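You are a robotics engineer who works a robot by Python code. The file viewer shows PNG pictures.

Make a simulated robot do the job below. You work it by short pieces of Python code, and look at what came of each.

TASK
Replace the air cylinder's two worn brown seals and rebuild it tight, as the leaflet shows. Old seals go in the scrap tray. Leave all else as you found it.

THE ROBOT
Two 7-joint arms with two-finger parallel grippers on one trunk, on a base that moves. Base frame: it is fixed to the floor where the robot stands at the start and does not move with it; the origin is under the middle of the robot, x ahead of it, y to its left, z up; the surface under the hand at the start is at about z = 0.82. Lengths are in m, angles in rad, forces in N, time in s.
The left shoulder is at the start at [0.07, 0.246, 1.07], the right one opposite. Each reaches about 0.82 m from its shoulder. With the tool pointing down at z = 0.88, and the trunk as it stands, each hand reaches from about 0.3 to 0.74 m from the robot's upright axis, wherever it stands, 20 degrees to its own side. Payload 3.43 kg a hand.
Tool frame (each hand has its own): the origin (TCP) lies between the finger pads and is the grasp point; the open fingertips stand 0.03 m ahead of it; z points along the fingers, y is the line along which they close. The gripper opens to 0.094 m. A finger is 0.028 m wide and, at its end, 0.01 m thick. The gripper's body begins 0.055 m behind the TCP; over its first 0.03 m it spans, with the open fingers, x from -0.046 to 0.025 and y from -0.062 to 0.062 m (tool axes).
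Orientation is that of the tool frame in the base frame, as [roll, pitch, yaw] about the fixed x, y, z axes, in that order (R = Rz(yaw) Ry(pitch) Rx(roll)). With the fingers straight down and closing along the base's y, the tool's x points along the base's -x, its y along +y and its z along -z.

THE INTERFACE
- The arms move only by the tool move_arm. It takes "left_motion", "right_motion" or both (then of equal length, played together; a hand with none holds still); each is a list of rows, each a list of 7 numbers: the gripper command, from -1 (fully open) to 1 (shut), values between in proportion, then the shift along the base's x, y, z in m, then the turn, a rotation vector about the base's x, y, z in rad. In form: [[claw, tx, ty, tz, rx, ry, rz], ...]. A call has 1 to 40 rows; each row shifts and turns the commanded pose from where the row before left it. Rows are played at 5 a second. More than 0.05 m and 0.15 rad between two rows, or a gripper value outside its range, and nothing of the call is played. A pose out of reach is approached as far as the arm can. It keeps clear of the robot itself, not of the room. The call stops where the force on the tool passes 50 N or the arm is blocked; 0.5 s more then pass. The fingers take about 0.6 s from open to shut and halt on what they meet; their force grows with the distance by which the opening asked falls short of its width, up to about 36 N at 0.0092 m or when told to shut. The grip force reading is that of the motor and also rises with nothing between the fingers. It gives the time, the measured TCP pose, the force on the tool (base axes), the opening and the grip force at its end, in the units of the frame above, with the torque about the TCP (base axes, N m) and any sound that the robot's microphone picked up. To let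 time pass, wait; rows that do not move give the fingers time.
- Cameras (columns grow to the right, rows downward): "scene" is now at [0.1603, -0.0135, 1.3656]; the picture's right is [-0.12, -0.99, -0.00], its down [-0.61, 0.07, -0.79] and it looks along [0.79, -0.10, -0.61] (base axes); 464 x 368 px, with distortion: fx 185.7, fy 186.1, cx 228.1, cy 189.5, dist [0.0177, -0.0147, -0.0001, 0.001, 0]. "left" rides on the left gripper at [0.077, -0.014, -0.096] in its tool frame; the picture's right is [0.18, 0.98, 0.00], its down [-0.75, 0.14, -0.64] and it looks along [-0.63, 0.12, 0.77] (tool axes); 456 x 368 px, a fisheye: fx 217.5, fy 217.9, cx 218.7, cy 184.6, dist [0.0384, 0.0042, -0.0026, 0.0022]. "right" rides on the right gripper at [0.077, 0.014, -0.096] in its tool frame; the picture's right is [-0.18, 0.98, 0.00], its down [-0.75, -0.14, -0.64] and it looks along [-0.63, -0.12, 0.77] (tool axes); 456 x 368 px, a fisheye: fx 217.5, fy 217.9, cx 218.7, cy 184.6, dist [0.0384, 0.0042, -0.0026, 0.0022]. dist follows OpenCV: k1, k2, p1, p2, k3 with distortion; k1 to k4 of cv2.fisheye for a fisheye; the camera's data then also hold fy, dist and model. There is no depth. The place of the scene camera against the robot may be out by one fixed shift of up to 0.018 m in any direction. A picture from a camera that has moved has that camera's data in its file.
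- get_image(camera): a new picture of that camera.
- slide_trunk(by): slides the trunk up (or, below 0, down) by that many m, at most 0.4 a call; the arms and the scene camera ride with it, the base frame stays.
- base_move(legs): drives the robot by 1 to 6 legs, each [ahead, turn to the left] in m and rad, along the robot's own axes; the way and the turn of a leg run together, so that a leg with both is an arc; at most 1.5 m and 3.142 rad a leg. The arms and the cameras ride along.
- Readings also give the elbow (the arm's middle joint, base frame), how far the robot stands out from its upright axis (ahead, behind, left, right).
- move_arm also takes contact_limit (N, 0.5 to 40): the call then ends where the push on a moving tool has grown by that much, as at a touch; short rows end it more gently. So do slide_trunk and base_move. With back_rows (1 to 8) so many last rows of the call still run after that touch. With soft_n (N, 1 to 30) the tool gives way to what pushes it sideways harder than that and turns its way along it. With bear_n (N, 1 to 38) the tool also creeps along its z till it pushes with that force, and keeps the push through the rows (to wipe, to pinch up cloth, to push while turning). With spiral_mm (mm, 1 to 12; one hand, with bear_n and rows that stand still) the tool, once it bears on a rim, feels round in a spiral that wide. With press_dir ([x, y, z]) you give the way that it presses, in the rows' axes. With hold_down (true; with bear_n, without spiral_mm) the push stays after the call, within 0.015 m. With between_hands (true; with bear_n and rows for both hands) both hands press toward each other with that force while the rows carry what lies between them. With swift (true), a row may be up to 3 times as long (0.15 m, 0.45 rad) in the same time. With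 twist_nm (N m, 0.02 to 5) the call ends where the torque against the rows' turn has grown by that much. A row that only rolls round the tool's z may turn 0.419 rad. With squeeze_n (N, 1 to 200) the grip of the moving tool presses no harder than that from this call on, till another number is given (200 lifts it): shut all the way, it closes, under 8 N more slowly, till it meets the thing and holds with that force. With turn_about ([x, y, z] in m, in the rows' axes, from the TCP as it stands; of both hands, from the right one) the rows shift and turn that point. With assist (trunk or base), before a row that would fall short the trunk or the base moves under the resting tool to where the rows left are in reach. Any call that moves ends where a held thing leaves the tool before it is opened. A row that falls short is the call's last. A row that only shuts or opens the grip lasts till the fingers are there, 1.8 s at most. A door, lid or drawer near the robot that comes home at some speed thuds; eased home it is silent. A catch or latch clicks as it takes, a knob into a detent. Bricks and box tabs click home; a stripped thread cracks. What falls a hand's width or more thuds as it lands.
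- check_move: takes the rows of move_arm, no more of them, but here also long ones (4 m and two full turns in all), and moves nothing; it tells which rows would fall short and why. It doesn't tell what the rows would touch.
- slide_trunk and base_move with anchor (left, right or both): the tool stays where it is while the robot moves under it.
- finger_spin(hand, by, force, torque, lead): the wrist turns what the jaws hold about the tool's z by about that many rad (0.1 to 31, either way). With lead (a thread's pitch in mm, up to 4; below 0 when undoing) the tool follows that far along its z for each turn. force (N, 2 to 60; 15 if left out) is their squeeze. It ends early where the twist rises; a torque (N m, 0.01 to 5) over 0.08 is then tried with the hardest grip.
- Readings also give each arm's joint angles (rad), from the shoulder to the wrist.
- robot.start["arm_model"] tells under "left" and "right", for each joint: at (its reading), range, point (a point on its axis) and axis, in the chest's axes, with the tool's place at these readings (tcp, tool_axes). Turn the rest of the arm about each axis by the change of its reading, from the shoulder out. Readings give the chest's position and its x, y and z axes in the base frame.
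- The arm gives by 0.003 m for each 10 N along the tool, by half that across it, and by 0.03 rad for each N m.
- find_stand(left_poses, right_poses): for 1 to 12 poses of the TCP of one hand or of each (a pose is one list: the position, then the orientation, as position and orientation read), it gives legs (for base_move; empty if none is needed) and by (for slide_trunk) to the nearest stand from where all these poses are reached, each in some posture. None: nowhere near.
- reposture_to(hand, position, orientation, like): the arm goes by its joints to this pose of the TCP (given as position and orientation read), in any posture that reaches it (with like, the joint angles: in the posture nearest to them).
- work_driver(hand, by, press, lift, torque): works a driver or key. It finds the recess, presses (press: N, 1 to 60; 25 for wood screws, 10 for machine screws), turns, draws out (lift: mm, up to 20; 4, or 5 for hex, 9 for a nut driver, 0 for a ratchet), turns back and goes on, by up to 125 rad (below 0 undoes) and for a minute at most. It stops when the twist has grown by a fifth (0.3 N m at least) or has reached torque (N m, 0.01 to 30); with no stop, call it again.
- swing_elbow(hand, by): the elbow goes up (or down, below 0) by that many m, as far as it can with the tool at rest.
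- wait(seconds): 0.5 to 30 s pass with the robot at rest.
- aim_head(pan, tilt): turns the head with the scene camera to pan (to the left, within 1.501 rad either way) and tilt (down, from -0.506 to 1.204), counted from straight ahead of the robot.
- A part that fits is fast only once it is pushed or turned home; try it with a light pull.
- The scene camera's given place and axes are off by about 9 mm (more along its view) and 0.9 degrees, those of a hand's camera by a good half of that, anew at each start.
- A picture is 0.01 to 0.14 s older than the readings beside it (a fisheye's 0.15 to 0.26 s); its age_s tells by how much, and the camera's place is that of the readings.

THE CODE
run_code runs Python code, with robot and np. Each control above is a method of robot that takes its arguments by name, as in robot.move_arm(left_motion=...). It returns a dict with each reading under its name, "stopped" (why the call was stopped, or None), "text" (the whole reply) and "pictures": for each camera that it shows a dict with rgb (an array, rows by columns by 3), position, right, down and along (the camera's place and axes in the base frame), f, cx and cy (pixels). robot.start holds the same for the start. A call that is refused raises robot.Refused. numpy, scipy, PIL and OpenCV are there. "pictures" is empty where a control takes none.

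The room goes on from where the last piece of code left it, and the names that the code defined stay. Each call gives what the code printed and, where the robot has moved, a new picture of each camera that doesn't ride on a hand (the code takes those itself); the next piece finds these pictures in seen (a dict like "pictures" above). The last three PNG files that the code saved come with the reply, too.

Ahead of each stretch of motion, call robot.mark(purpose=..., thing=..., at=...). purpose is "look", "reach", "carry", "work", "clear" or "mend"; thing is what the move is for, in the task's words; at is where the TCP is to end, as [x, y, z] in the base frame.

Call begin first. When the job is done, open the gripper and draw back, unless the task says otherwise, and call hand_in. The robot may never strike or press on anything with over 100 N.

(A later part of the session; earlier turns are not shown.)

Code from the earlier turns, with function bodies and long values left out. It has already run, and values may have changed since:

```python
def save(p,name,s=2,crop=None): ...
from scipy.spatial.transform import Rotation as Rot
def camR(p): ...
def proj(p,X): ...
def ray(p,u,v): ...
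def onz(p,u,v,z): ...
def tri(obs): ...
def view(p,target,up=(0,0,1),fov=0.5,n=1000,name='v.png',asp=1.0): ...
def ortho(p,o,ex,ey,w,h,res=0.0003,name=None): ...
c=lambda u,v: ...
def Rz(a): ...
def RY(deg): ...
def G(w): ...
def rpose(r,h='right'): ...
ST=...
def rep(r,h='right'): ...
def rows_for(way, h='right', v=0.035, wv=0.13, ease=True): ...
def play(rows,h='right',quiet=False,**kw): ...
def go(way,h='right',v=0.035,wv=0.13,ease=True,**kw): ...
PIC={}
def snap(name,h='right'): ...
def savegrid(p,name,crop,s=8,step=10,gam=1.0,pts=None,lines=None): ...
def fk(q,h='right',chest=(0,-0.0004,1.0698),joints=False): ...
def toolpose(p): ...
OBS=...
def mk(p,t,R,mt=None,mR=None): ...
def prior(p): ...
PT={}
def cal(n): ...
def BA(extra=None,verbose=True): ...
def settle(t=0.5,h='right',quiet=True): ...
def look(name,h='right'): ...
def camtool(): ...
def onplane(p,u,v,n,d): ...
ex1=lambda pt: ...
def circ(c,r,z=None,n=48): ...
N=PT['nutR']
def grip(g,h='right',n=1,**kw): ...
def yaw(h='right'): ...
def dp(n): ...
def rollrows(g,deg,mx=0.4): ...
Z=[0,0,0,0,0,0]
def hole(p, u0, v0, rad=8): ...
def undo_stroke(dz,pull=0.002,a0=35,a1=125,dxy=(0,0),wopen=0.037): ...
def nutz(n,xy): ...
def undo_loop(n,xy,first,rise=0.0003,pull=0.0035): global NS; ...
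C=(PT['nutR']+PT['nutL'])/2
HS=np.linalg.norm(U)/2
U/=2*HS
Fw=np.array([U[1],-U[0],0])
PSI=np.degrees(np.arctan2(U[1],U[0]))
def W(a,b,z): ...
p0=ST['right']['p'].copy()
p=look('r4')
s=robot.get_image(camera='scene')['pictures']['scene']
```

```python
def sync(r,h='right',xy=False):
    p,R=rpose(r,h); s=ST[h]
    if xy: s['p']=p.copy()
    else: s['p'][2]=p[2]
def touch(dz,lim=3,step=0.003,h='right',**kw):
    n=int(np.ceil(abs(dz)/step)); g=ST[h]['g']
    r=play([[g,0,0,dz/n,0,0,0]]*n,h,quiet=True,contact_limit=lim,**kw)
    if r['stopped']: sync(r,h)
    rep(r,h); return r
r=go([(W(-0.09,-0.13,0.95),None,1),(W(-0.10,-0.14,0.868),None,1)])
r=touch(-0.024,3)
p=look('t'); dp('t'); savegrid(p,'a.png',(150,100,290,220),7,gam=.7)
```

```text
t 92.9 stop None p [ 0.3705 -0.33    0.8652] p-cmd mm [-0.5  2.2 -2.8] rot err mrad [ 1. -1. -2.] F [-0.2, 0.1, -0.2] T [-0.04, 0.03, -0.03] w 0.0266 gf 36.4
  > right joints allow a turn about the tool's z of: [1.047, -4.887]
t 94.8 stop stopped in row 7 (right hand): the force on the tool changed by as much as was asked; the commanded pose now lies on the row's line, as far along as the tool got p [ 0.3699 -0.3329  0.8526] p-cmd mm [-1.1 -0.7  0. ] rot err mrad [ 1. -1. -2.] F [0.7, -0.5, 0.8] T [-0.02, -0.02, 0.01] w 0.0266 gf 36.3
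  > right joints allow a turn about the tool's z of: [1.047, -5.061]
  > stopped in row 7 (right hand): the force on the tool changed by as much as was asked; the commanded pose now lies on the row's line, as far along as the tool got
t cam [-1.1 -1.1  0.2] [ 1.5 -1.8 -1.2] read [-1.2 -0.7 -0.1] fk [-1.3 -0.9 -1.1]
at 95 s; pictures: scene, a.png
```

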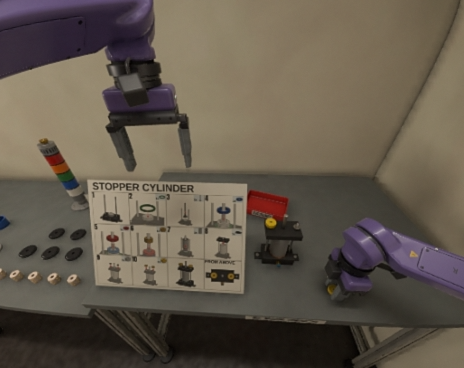

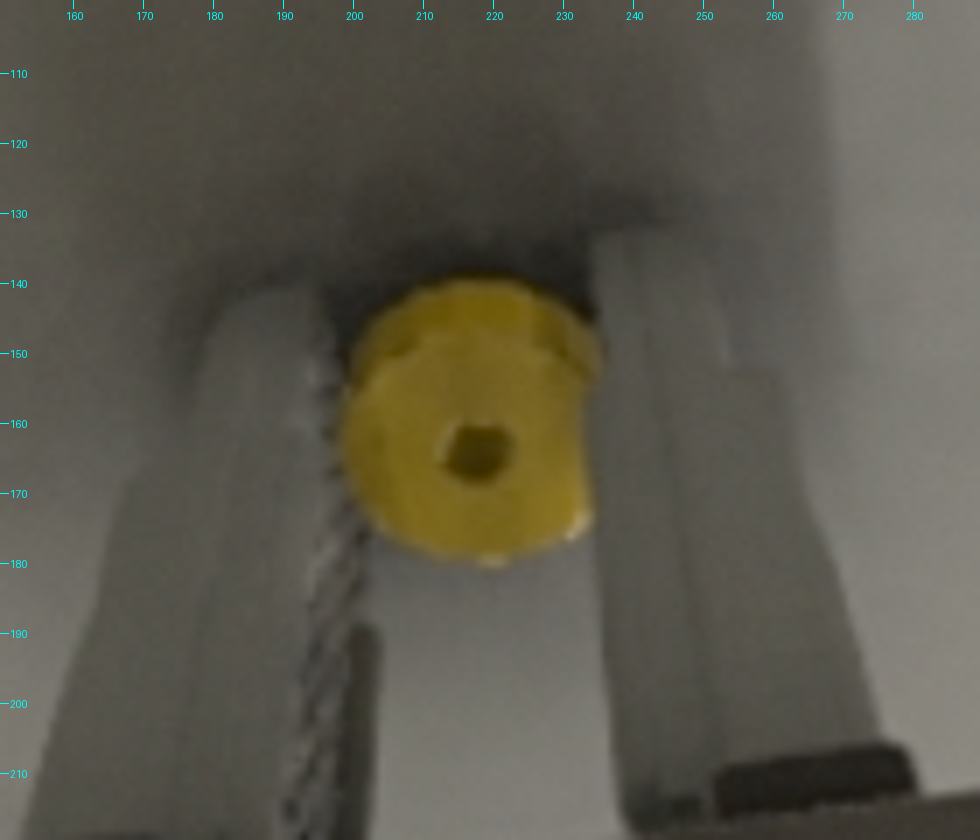

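```python
PARK={'nutR':ST['right']['p'].copy()}
robot.mark(purpose='clear',thing='right thumb nut',at=list(ST['right']['p']+[0,0,0.04]))
r=grip(G(0.042),quiet=True)
robot.mark(purpose='reach',thing='left thumb nut',at=list(W(0,HS,0.9985)))
p0=ST['right']['p'].copy()
r=go([(p0+[0,0,0.04],None,None),(W(-0.06,-0.10,1.02),None,None),(W(-0.02,-0.04,1.06),None,None),(W(0,0.0,1.06),RY(70),G(0.05))])
p=look('r5'); dp('r5'); save(p,'a.png',2.5); savegrid(p,'b.png',(150,50,310,200),8,gam=.7,pts=proj(cal('r5'),list(PT.values())))
```

```text
t 98.7 stop None p [ 0.4937 -0.2142  1.0586] p-cmd mm [-1.9 -0.6 -1.4] rot err mrad [-2.  0. -1.] F [0.2, 0.0, 0.3] T [0.02, -0.01, 0.03] w 0.0503 gf 0.1
  > right joints allow a turn about the tool's z of: [0.873, -5.061]
r5 cam [-1.5 -1.  -1.6] [-1.2 -3.5  0.5] read [-1.8 -0.9 -1.4] fk [-2.4 -2.3 -1.4]
at 99 s; pictures: scene, a.png, b.png
```

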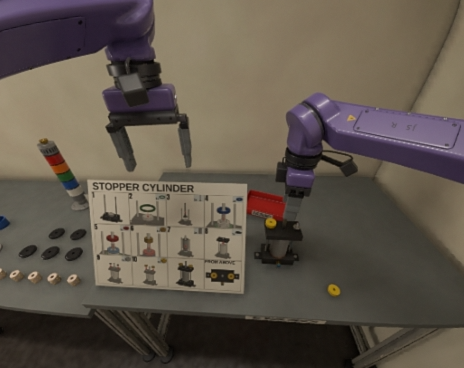

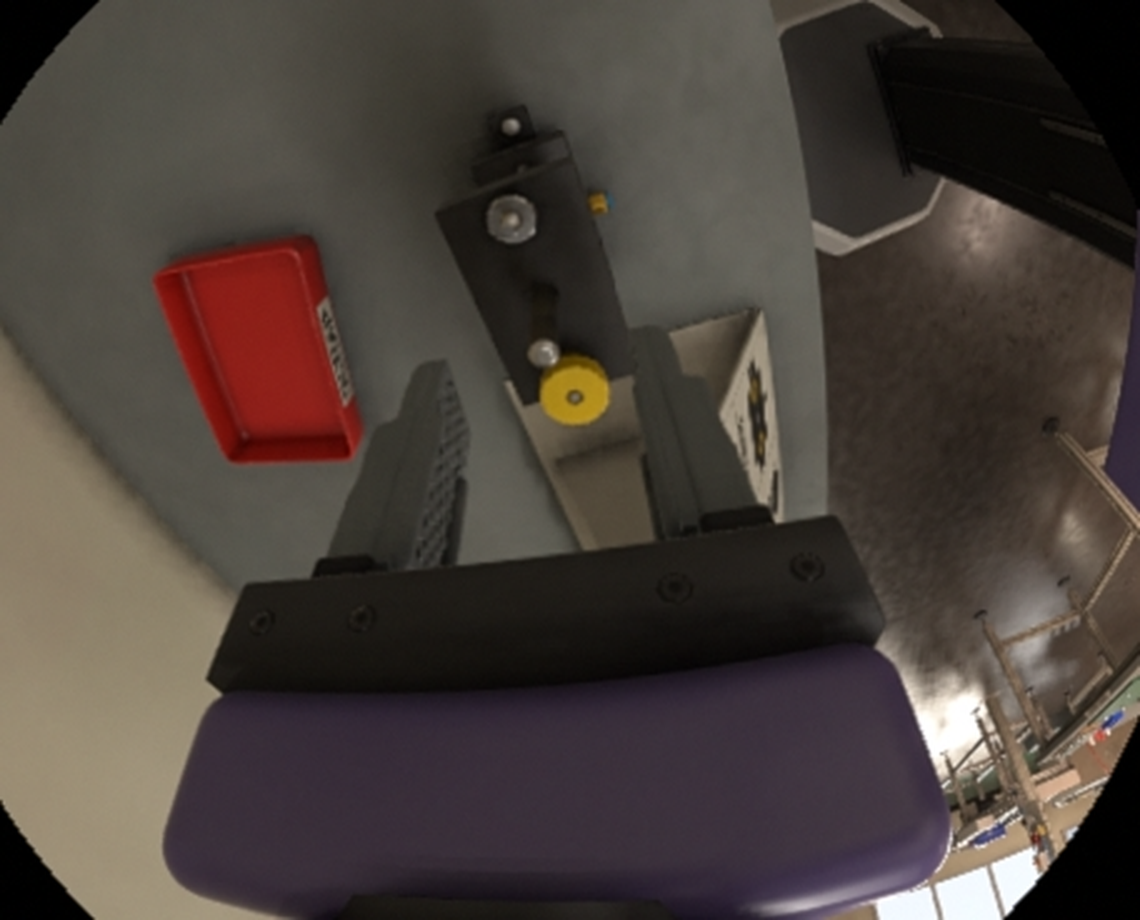

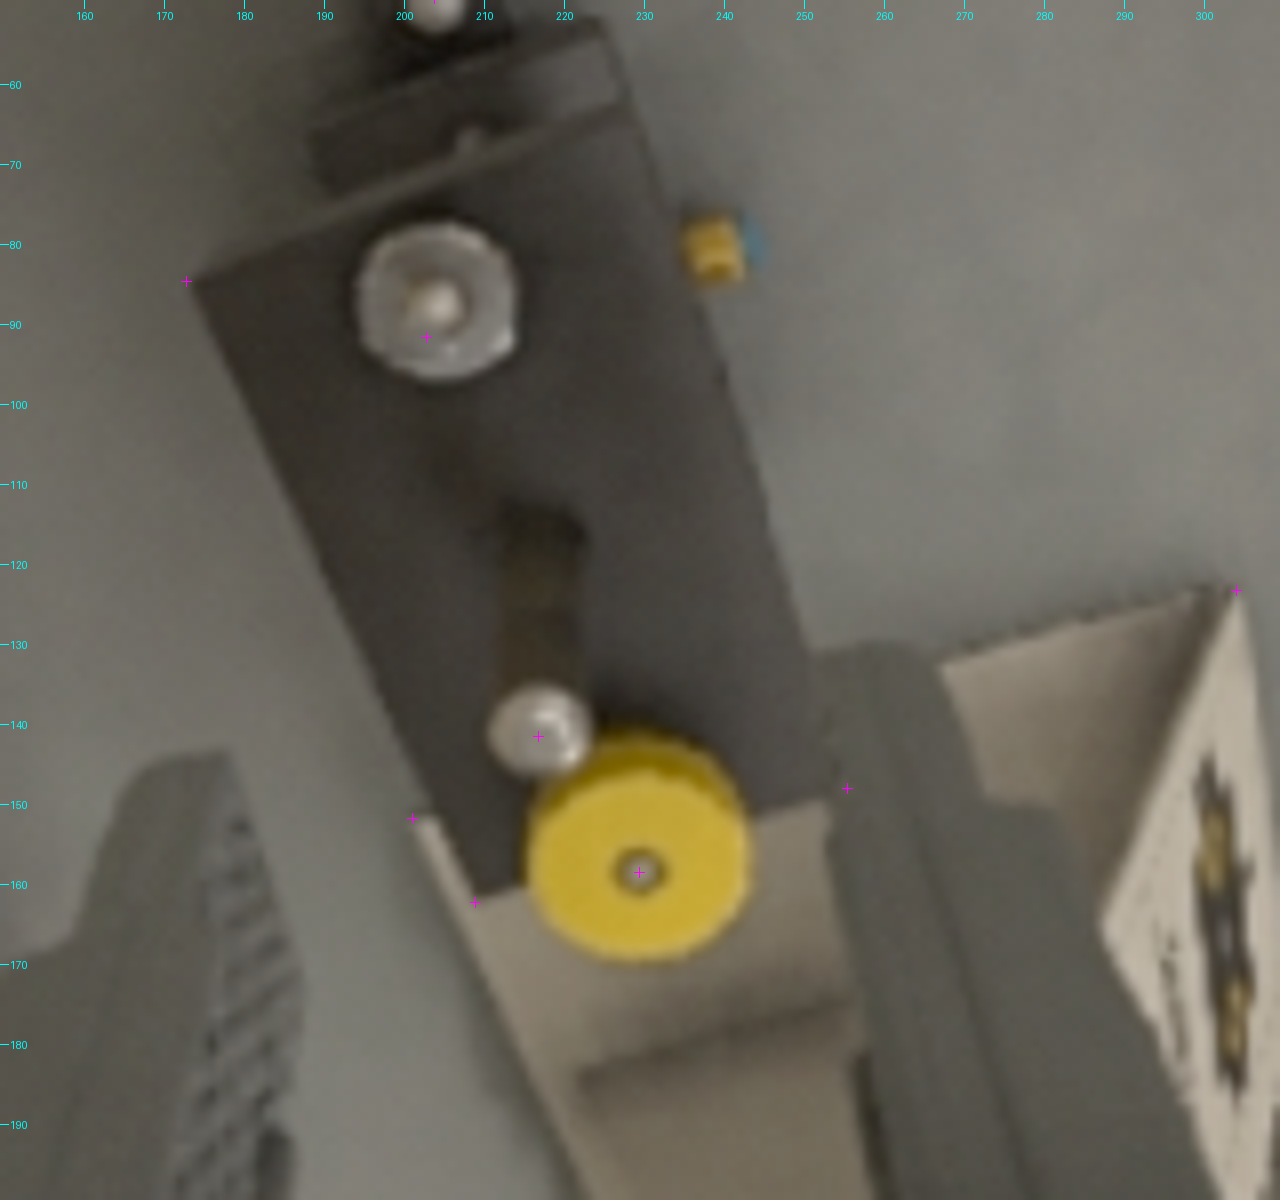

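```python
savegrid(PIC['r5'],'a.png',(185,68,225,108),22,gam=1)
def avg(cam,n=6):
    ps=[robot.get_image(camera=cam)['pictures'][cam] for i in range(n)]
    p=dict(ps[0]); p['rgb']=np.mean([q['rgb'] for q in ps],0).round().astype('uint8'); print(np.abs(ps[0]['rgb'].astype(int)-ps[1]['rgb']).mean()); return p
s=avg('scene'); savegrid(s,'b.png',(260,200,310,245),20,gam=.7)
l=avg('left'); savegrid(l,'c.png',(15,40,85,95),16,gam=.7)
```

```text
0.8003537293853074
7.443866402873125
at 99 s; pictures: a.png, b.png, c.png
```

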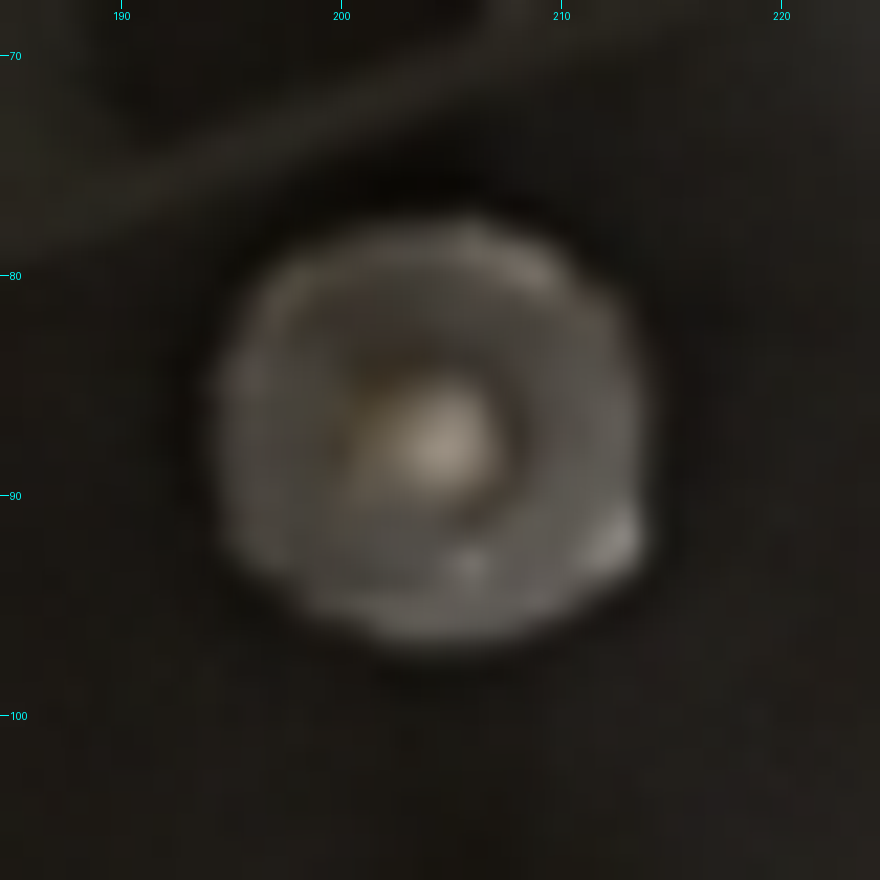

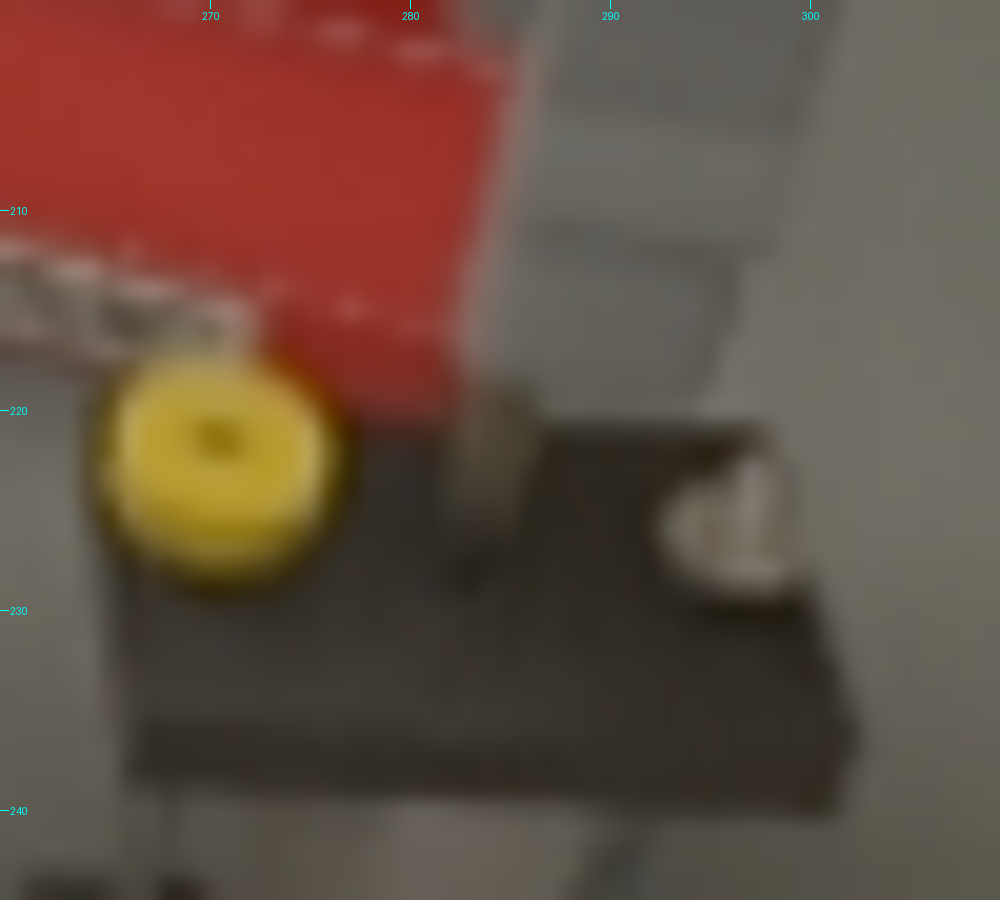

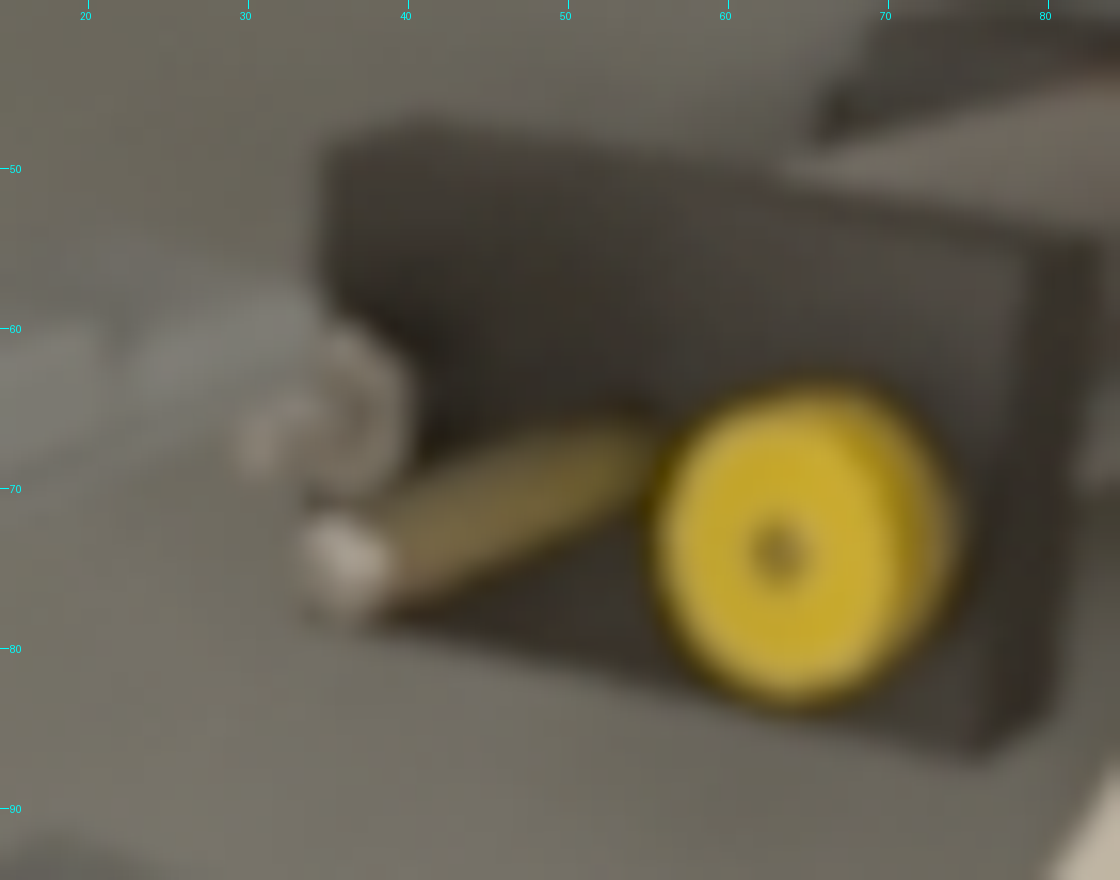

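```python
OBS['nutL']['r5']=(229.4,158.5); OBS['rod']['r5']=(216.8,140.8); OBS['boltR']['r5']=(203.7,50); OBS['cap1']['r5']=(172.8,85); OBS['cap3']['r5']=(209,161.8); OBS['lfF']['r5']=(304.2,123); OBS['lfB']['r5']=(201.3,151.7)
OBS['boltR']['r4']=(190.6,113.2); OBS['cap1']['r4']=(155.3,176.6); OBS['lfF']['r4']=(276.8,184.8)
def prior(p):
    t,R=toolpose(p); t2,R2=fk(p['q']); t2=t2+np.array([0.0006,0.0005,0.0002])
    Rm=Rot.from_matrix([R,p['read'][1],R2]).mean([0.45,0.25,0.3]).as_matrix()
    return (t+p['read'][0]+t2)/3,Rm
BA(ex1)
C=(PT['nutR']+PT['nutL'])/2; U=PT['nutL']-PT['nutR']; U[2]=0; HS=np.linalg.norm(U)/2; U/=2*HS; Fw=np.array([U[1],-U[0],0]); PSI=np.degrees(np.arctan2(U[1],U[0])); print(C,U,HS,PSI)
r=go([(W(0,HS,1.045),RY(50),G(0.042)),(W(0,HS,1.02),RY(35),G(0.04))],v=0.025)
p=look('r6'); dp('r6'); savegrid(p,'b.png',(150,60,310,210),8,gam=.7,pts=proj(cal('r6'),list(PT.values()))); save(p,'a.png',2)
```

```text
nutR [ 0.4888 -0.2488  0.9801] {'r0': [0.1, -0.2], 'r2b': [0.0, -0.2], 'r3': [0.0, 0.2]}
nutL [ 0.5024 -0.1782  0.9801] {'r0': [0.1, 0.0], 'r2b': [-0.0, 0.0], 'r5': [0.0, -0.1]}
rod [ 0.4957 -0.2136  1.0063] {'r0': [-0.2, 0.2], 'r2b': [0.2, -0.2], 'r5': [-0.0, 0.2]}
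boltR [ 0.4848 -0.2726  0.8286] {'r0': [0.4, 0.5], 'r2b': [0.0, -0.0], 'r3': [0.0, 0.0], 'r5': [0.0, -0.3], 'r4': [0.0, -0.1]}
lfF [ 0.3967 -0.0857  0.8217] {'r0': [-0.1, -0.2], 'r2b': [-0.3, 0.0], 'r3': [0.2, -0.3], 'r5': [-0.1, 0.2], 'r4': [-0.1, -0.0]}
lfB [ 0.585  -0.124   0.8211] {'r0': [-0.3, -0.3], 'r2b': [0.0, 0.3], 'r5': [-0.1, 0.1]}
cap1 [ 0.5139 -0.2652  0.9571] {'r0': [0.5, 0.1], 'r2b': [-0.3, 0.3], 'r3': [-0.0, -0.4], 'r5': [0.2, -0.1], 'r4': [-0.2, -0.1]}
cap3 [ 0.5314 -0.1723  0.9571] {'r0': [-0.2, 0.2], 'r2b': [0.3, -0.1], 'r5': [-0.1, 0.2]}
cap2 [ 0.4775 -0.1625  0.957 ] {'r3': [-0.0, 0.3], 'r0': [-0.1, -0.4]}
tipA -1 0.0503 [ 0.  -0.1]; tipA 1 0.0503 [-0.1  0.6]; tipA -1 0.094 [ 0.1 -0.3]; tipA 1 0.094 [ 0.3 -0.4]; tipB -1 0.0503 [0.3 0.4]; tipB -1 0.094 [-0.2 -0. ]; tipB 1 0.094 [-0.1 -1. ]; s1 -1 0 [-0.1  0.2]; s1 1 0 [-0.1 -0.1]; s2 -1 0 [-0.   0.1]; s2 1 0 [-0.  -0.1]; c1 -1 0 [-0.2  0.2]; c1 1 0 [-0.1 -0.2]; tipA -1 0.0427 [-0.2 -0.5]; tipA 1 0.0427 [0.2 0.9]; tipB -1 0.0427 [0.3 0.6]; 
 {'tipA': [0.0136, 0.0007, 0.0304], 'tipB': [-0.0135, 0.0008, 0.0302], 's1': [0.0236, 0.0399, -0.0624], 's2': [0.0236, 0.0219, -0.0623], 'c1': [0.0231, 0.0471, -0.0727]}
mount [ 4.6  1.7 -8.8  2.3  2.1 -3.6] sd [0.8 0.5 1.2 1.9 2.5 3. ] cost 19.227030745343974
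{'nutR': [0.6, 0.6, 1.8], 'nutL': [0.7, 1.1, 1.8], 'rod': [0.7, 1.2, 2.3]}
{'r0': [0.1, 0.1, -0.1, 0.0, -0.1, 0.2], 'r2b': [-0.2, -0.1, -0.2, 0.0, -0.3, 0.2], 'r3': [-0.2, 0.1, 0.1, 0.2, 0.5, 0.1], 'r4': [0.2, -0.3, -0.1, -0.2, -0.1, -0.2], 'r5': [0.1, 0.2, 0.2, 0.0, -0.1, -0.4]}
[ 0.49560712 -0.21352794  0.980126  ] [0.18993348 0.98179696 0.        ] 0.03594624102502457 79.05109790400643
t 101.2 stop None p [ 0.5027 -0.1769  1.0203] p-cmd mm [0.3 1.3 0.3] rot err mrad [ 2. -1. -1.] F [0.3, -0.1, 0.0] T [-0.01, -0.01, 0.01] w 0.0403 gf 0.0
  > right joints allow a turn about the tool's z of: [0.175, -5.76]
r6 cam [0.3 1.2 2.2] [0.7 0.4 0.3] read [0.3 1.4 0.4] fk [-0.6  0.2  0.2]
at 102 s; pictures: scene, b.png, a.png
```

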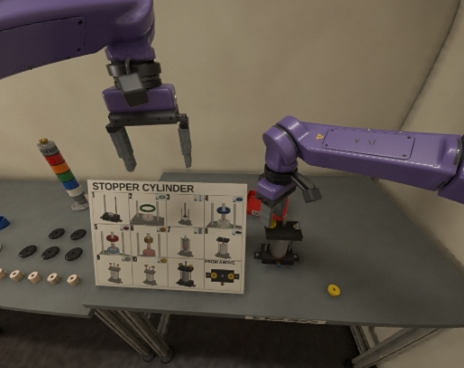

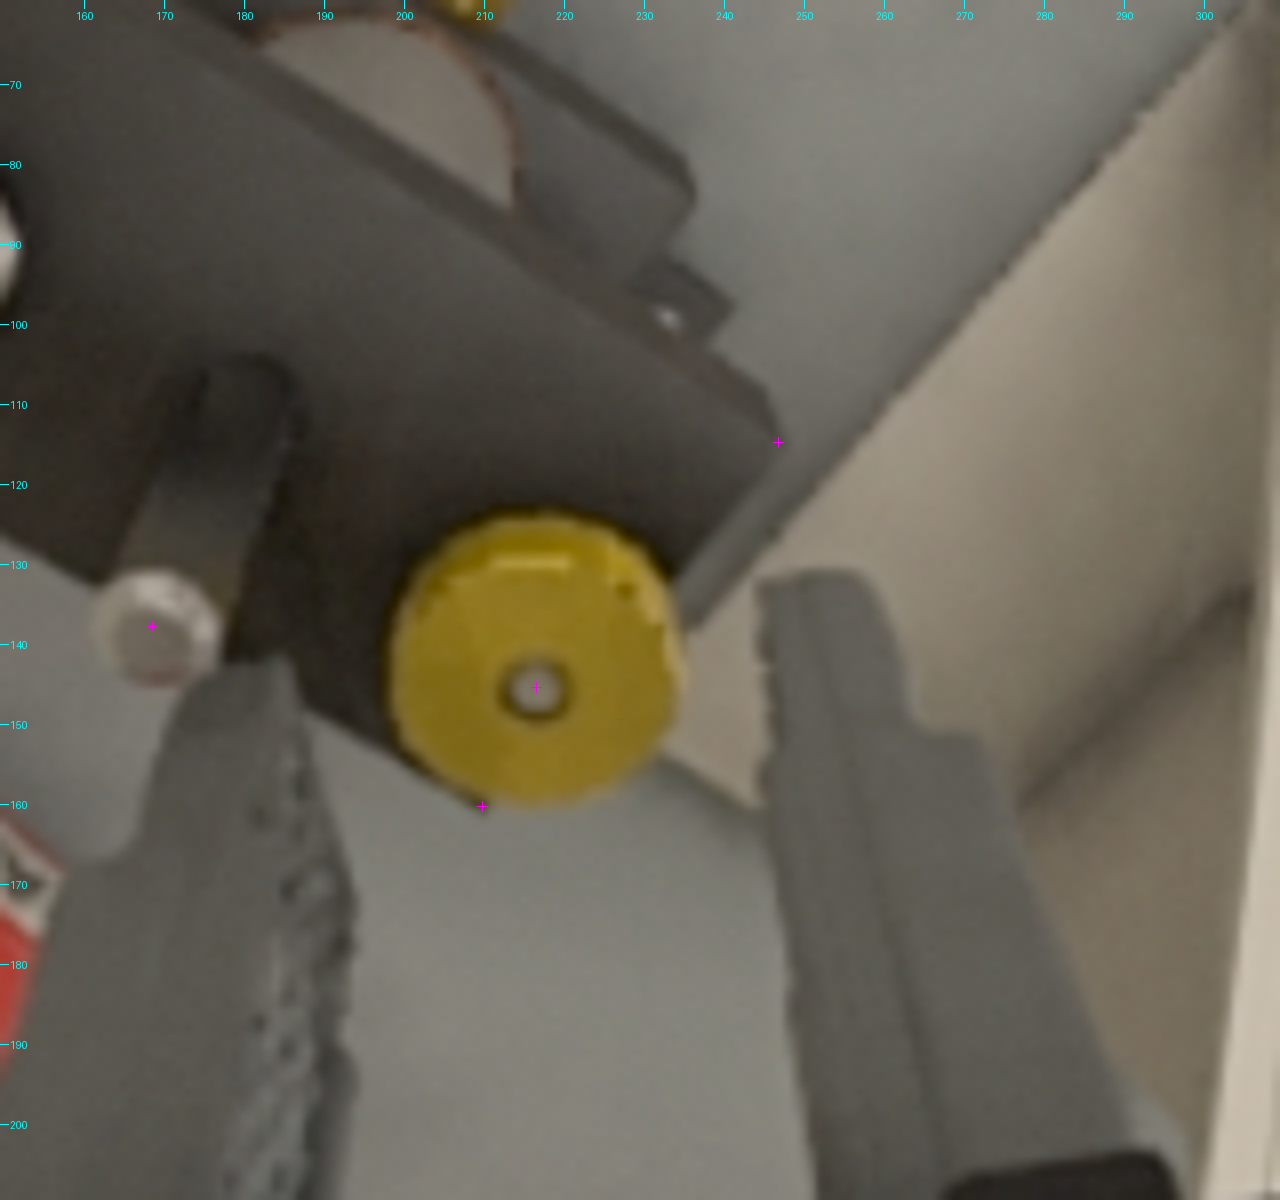

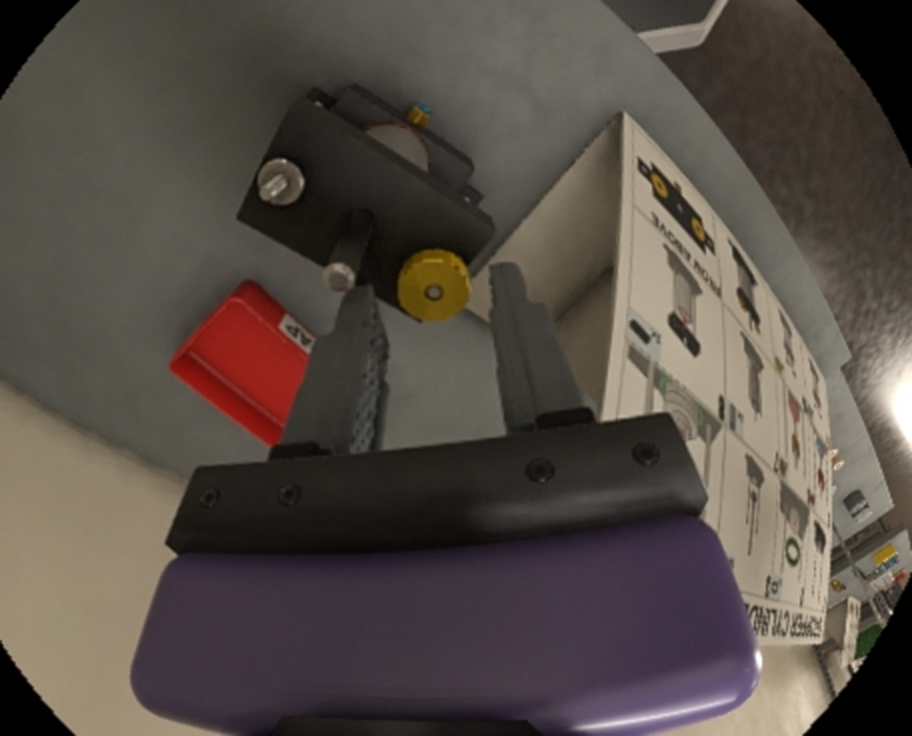

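```python
NL=PT['nutL'].copy()
r=go([(W(0,HS,0.9985)+[0,-0.0004,0],RY(35),G(0.037))],v=0.012)
r=grip(1,n=2); p=look('t'); dp('t'); print(nutz('t',NL[:2]))
robot.mark(purpose='work',thing='left thumb nut',at=list(W(0,HS,1.003)))
r=play([[1,0,0,0,0,0,0.04]]*2+[[1]+Z]*2)
r=play(rollrows(1,125-yaw()))
def stroke(dz,a0,a1,wopen=0.037,**kw):
    go_=G(wopen)
    return play([[go_]+Z]+rollrows(go_,a0-yaw())+[[go_,0,0,dz,0,0,0],[go_]+Z,[1]+Z]+rollrows(1,a1-a0),quiet=True,**kw)
for i in range(2,16):
    r=stroke(0.00025,35,125)
    print(i,r['time'],r['stopped'],r['right_position'],r['right_wrist_force'],r['right_wrist_torque'],r['right_gripper_width'])
    if r['stopped'] or np.linalg.norm(r['right_wrist_force'])>12: break
p=look('t'); print(nutz('t',NL[:2])); savegrid(p,'b.png',(170,110,280,210),9,gam=.7)
```

```text
t 103.0 stop None p [ 0.4998 -0.1796  0.9974] p-cmd mm [-2.6 -1.  -1.1] rot err mrad [ 2. -1. -1.] F [0.4, 0.1, -0.3] T [-0.01, -0.01, 0.0] w 0.0376 gf 0.0
  > right joints allow a turn about the tool's z of: [0.175, -5.76]
t 104.1 stop None p [ 0.5    -0.1798  0.9972] p-cmd mm [-2.4 -1.2 -1.3] rot err mrad [ 2. -1. -1.] F [-0.2, 0.5, -0.3] T [0.01, -0.01, -0.02] w 0.0263 gf 36.6
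  > right joints allow a turn about the tool's z of: [0.175, -5.76]
t cam [-2.5  0.   0.4] [ 1.1  0.9 -0.7] read [-2.4 -1.2 -1.3] fk [-2.4 -1.5 -1. ]
((np.float64(217.8), np.float64(165.7)), array([ 0.5024, -0.1782,  0.9796]))
t 105.5 stop None p [ 0.4998 -0.1796  0.9973] p-cmd mm [-2.6 -1.  -1.2] rot err mrad [-1.  6. -2.] F [-0.7, -1.4, -0.6] T [-0.08, 0.0, -0.12] w 0.0259 gf 36.0
  > right joints allow a turn about the tool's z of: [0.175, -5.76]
t 106.8 stop None p [ 0.5036 -0.1797  0.9973] p-cmd mm [ 1.2 -1.1 -1.2] rot err mrad [-5. -2.  1.] F [5.6, -3.1, 1.4] T [-0.05, -0.07, -0.03] w 0.0259 gf 35.6
  > right joints allow a turn about the tool's z of: [1.745, -4.189]
2 111.2 None [0.5013, -0.1792, 0.9981] [4.7, 0.3, 1.0] [-0.01, 0.02, -0.06] 0.0266
3 115.4 None [0.5026, -0.1785, 0.9988] [5.7, -1.3, 1.7] [-0.02, 0.12, -0.03] 0.026
4 119.8 None [0.5023, -0.1781, 0.9989] [3.8, -0.4, 1.6] [0.01, 0.01, -0.04] 0.0267
5 124.2 None [0.5026, -0.1785, 0.9992] [3.3, 0.2, 1.1] [-0.04, -0.05, -0.02] 0.0259
6 127.8 None [0.5027, -0.1785, 0.9993] [5.7, 0.3, -0.2] [-0.01, -0.02, 0.01] 0.0266
7 132.4 None [0.5025, -0.1784, 0.9989] [3.9, -2.0, 1.9] [0.06, -0.09, -0.02] 0.0262
8 136.8 None [0.502, -0.1791, 0.9998] [2.1, 0.2, 1.2] [-0.01, -0.02, -0.09] 0.0269
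9 140.2 None [0.5019, -0.1789, 1.0] [4.3, 0.3, 0.2] [0.01, 0.03, -0.05] 0.026
10 144.1 None [0.5026, -0.1795, 1.0005] [3.8, 3.3, 2.0] [0.02, -0.02, 0.01] 0.0268
11 147.9 None [0.5029, -0.18, 1.0002] [2.1, -1.1, 0.4] [-0.01, 0.03, -0.03] 0.0262
12 151.4 None [0.5012, -0.1781, 1.0002] [0.8, 0.4, 1.6] [0.02, -0.01, -0.04] 0.0267
13 154.9 None [0.5036, -0.1804, 0.9999] [2.6, 0.1, 3.0] [-0.04, 0.07, -0.05] 0.0261
14 158.9 None [0.5014, -0.1789, 1.0019] [2.2, -0.9, 1.7] [0.05, 0.04, -0.05] 0.0267
15 162.4 None [0.5015, -0.179, 1.0018] [4.2, -0.9, 3.5] [-0.02, 0.07, -0.06] 0.0263
((np.float64(217.5), np.float64(163.8)), array([ 0.5019, -0.1785,  0.9838]))
at 163 s; pictures: scene, b.png
```

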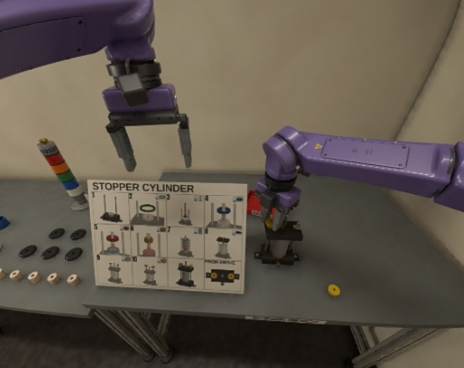

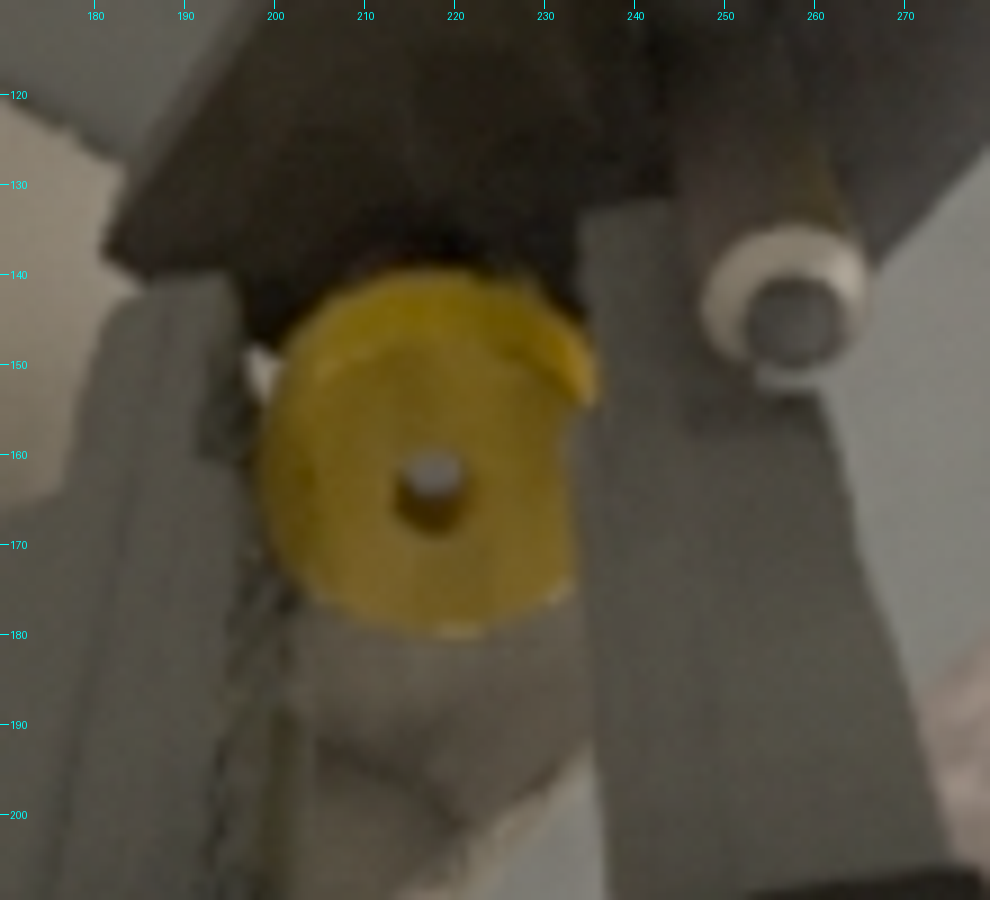

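```python
NS=15
undo_loop(4,NL[:2],0.0,rise=0.00025,pull=0.004)
```

```text
16 167.0 None [0.5012, -0.1784, 1.0014] 1.0063 [4.3, -0.2, -3.1] [0.02, -0.03, -0.01] 0.0263 ((np.float64(217.6), np.float64(163.3)), array([ 0.5016, -0.1786,  0.9843]))
17 171.6 None [0.5017, -0.1786, 1.0038] 1.0065 [1.6, -0.1, 0.5] [0.03, -0.06, 0.01] 0.0263 ((np.float64(217.8), np.float64(163.5)), array([ 0.5012, -0.1788,  0.9886]))
at 172 s; pictures: scene, b.png
```

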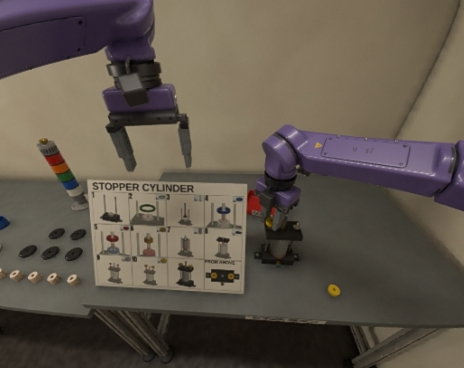

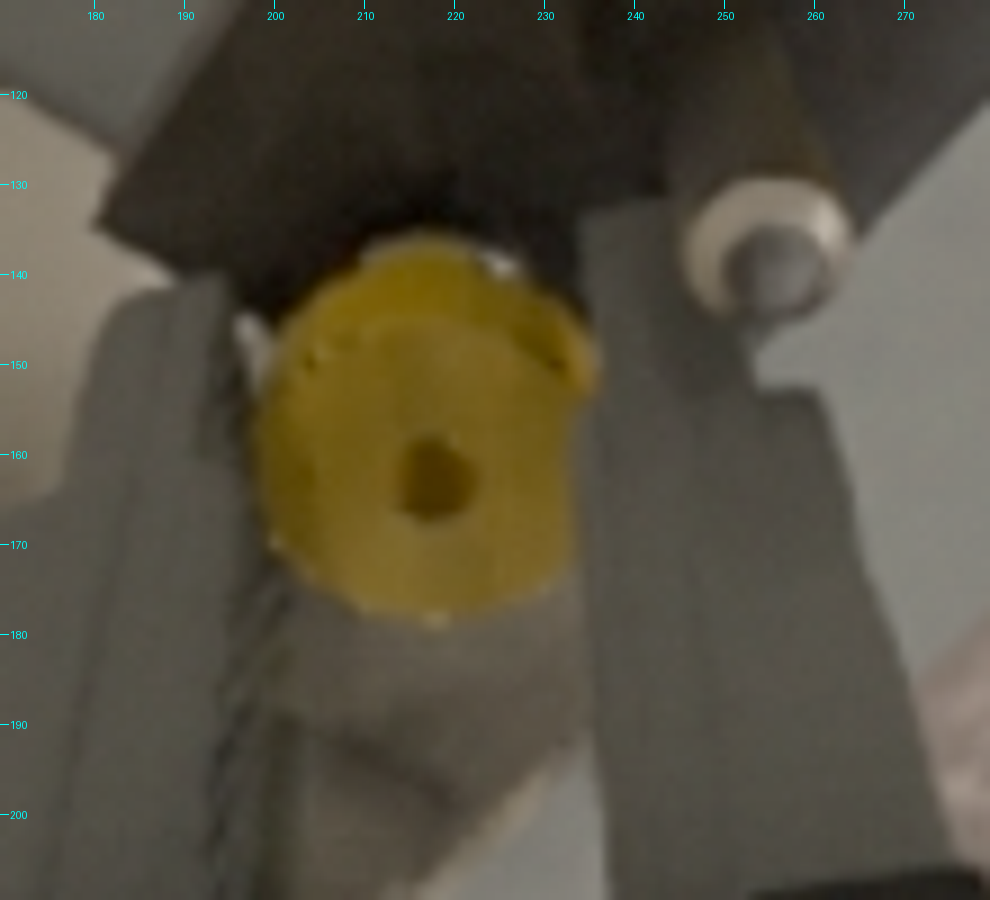

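```python
robot.mark(purpose='carry',thing='left thumb nut',at=list(W(-0.10,-0.20,0.853)))
p0=ST['right']['p'].copy()
r=go([(p0+[0,0,0.02],None,1)],v=0.012,quiet=True); print(r['stopped'],r['right_wrist_force'])
r=go([(W(0,HS,1.058),RY(115),1),(W(-0.04,-0.06,1.055),RY(90),1),(W(-0.09,-0.18,0.96),RY(PSI),1),(W(-0.10,-0.20,0.866),None,1)])
r=touch(-0.02,3)
PARK['nutL']=ST['right']['p'].copy()
p=look('t'); dp('t'); savegrid(p,'a.png',(150,100,290,220),7,gam=.7)
```

```text
None [-0.1, 0.2, -0.1]
t 176.1 stop None p [ 0.3584 -0.3902  0.863 ] p-cmd mm [-1.   0.7 -3. ] rot err mrad [ 1.  2. -4.] F [0.0, -0.2, -0.2] T [-0.02, 0.0, -0.01] w 0.0263 gf 35.8
  > right joints allow a turn about the tool's z of: [1.92, -4.712]
t 177.9 stop stopped in row 6 (right hand): the force on the tool changed by as much as was asked; the commanded pose now lies on the row's line, as far along as the tool got p [ 0.3586 -0.3909  0.8531] p-cmd mm [-0.8 -0.   0. ] rot err mrad [ 3. -1. -3.] F [0.2, 0.0, 0.1] T [0.01, 0.01, 0.03] w 0.0263 gf 35.6
  > right joints allow a turn about the tool's z of: [2.094, -4.712]
  > stopped in row 6 (right hand): the force on the tool changed by as much as was asked; the commanded pose now lies on the row's line, as far along as the tool got
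t cam [-0.9  0.4  0.5] [ 0.  -0.7 -3.3] read [-0.8 -0.   0. ] fk [-1.8  0.4 -1.3]
at 178 s; pictures: scene, a.png
```

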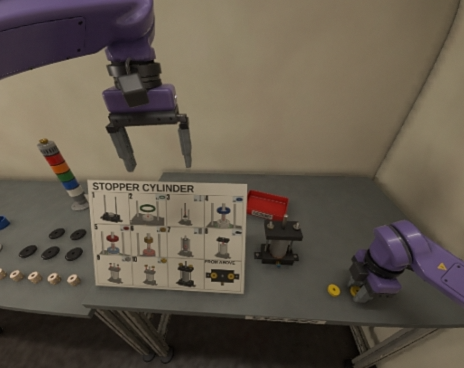

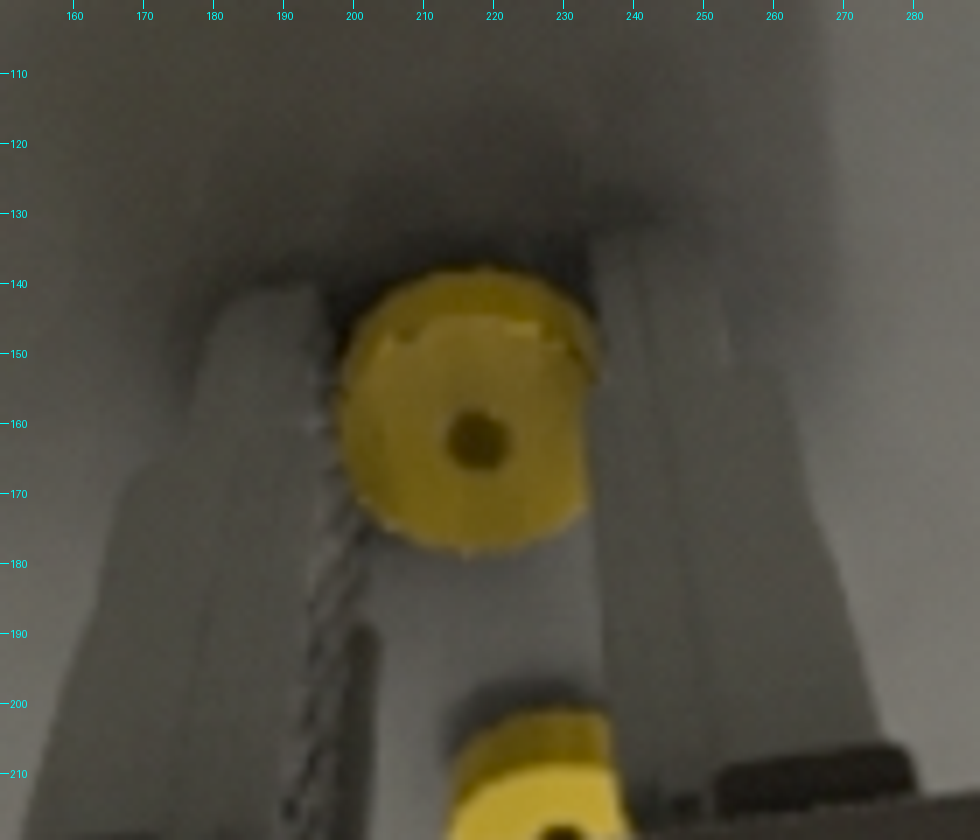

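```python
robot.mark(purpose='clear',thing='left thumb nut',at=list(ST['right']['p']+[0,0,0.04]))
r=grip(G(0.042),quiet=True)
robot.mark(purpose='reach',thing='right washer',at=list(W(0,-HS,0.988)))
p0=ST['right']['p'].copy()
r=go([(p0+[0,0,0.04],None,None),(W(-0.04,-0.10,1.02),None,None),(W(0,-HS-0.012,1.03),RY(PSI),G(0.034)),(W(0,-HS,1.015),None,None)])
p=look('r7'); dp('r7'); savegrid(p,'b.png',(160,95,290,225),9,gam=.7,pts=proj(cal('r7'),list(PT.values()))); save(p,'a.png',2)
```

```text
t 181.6 stop None p [ 0.4874 -0.2472  1.0168] p-cmd mm [-1.4  1.6  1.8] rot err mrad [-2.  6. -6.] F [0.0, -1.5, 0.4] T [0.0, -0.03, -0.03] w 0.0344 gf 0.0
  > right joints allow a turn about the tool's z of: [1.047, -4.887]
r7 cam [-1.1  1.1  2.6] [-1.7  2.4 -3.4] read [-1.2  1.3  1.6] fk [-2.1  0.8  0.3]
at 182 s; pictures: scene, b.png, a.png
```

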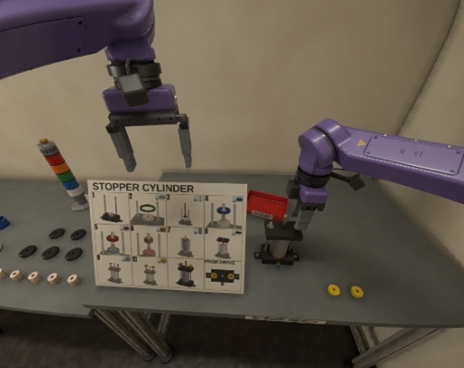

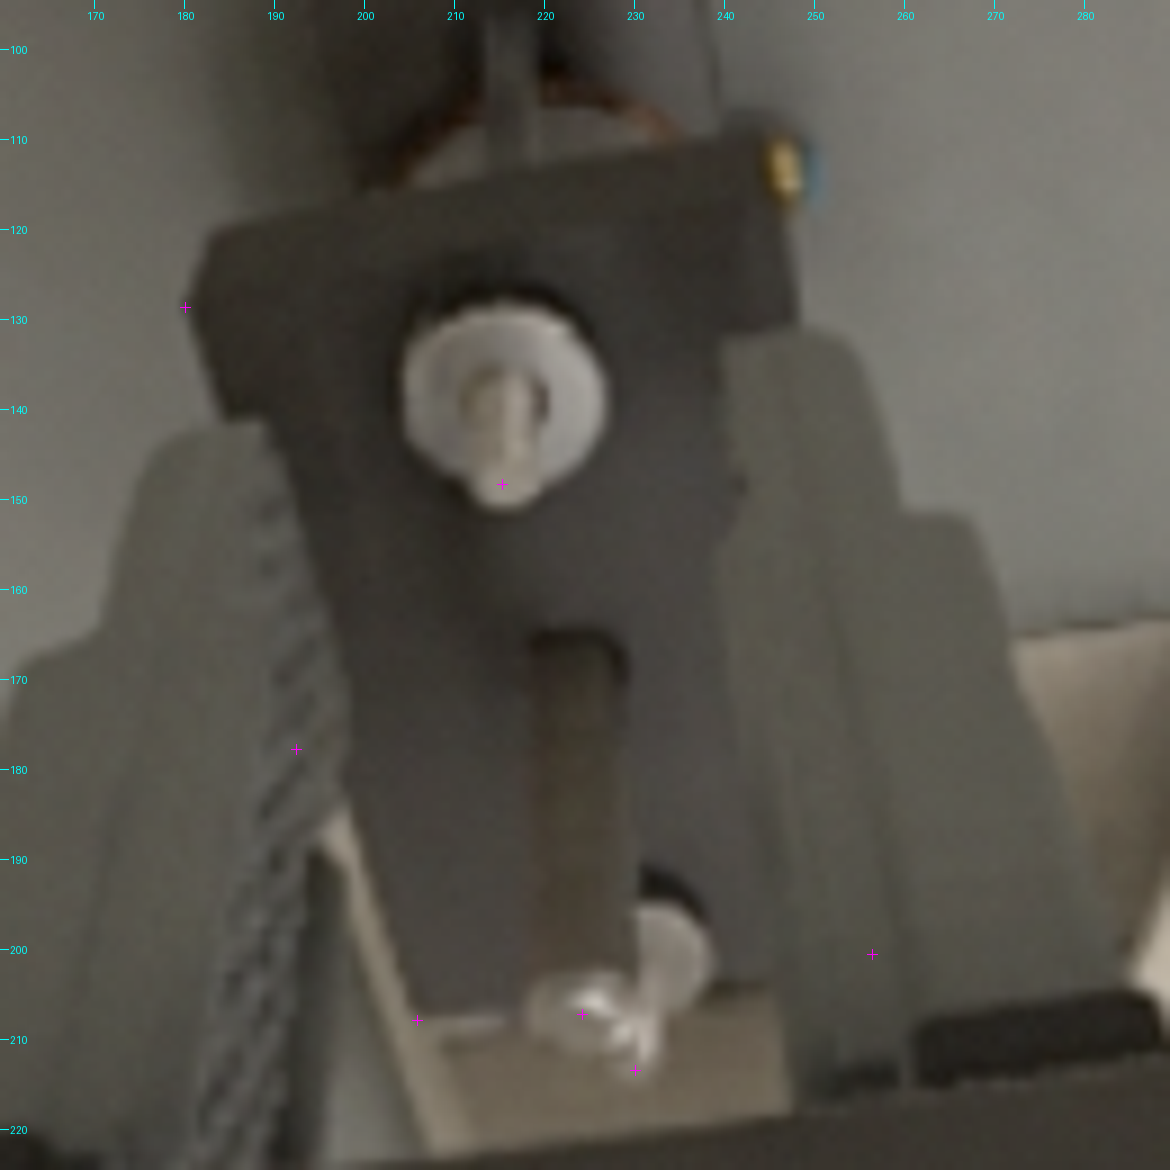

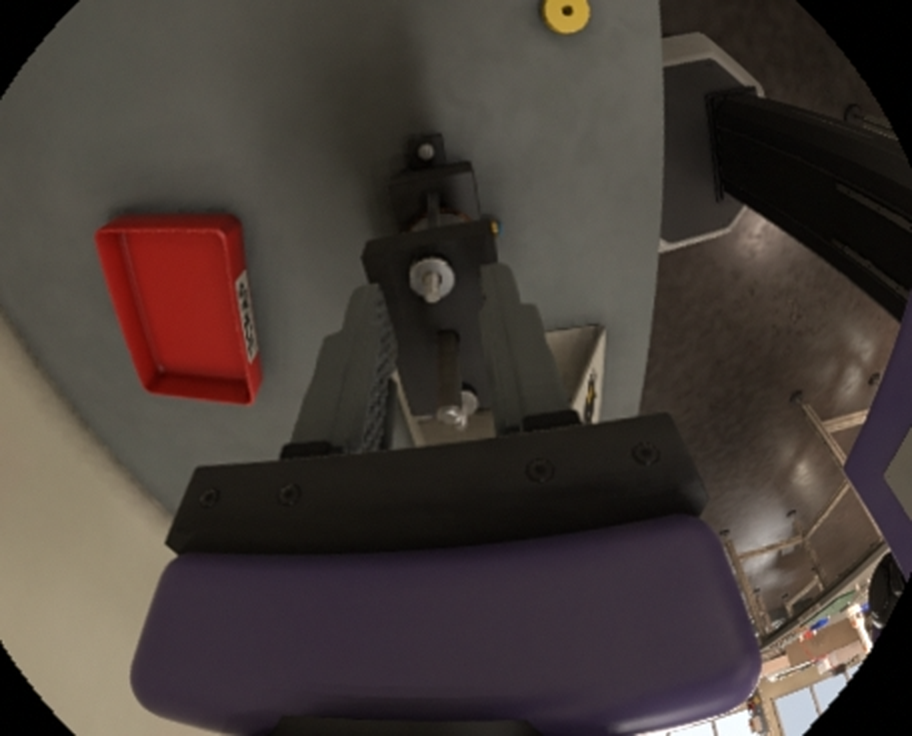

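```python
def onaxis(c,u,v,xy):
    D=ray(c,u,v); s=(np.array(xy[:2])-c['position'][:2])@D[:2]/(D[:2]@D[:2]); return c['position']+s*D
c7=cal('r7'); NR=PT['nutR'].copy()
print(onaxis(c7,215.5,139.8,NR), onaxis(c7,215.2,148,NR))
savegrid(PIC['r7'],'a.png',(195,115,240,160),20,gam=.5,lines=[proj(c7,circ(NR,0.009,0.965)),proj(c7,circ(NR,0.009,0.957,24))])
c6=cal('r6'); savegrid(PIC['r6'],'b.png',(118,68,163,113),20,gam=.5,lines=[proj(c6,circ(NR,0.009,0.965)),proj(c6,circ(NR,0.009,0.957,24))])
savegrid(PIC['r7'],'c.png',(210,180,250,220),20,gam=.5)
```

```text
[ 0.48882279 -0.24883837  0.96646733] [ 0.48890126 -0.24887226  0.97955945]
at 182 s; pictures: a.png, b.png, c.png
```

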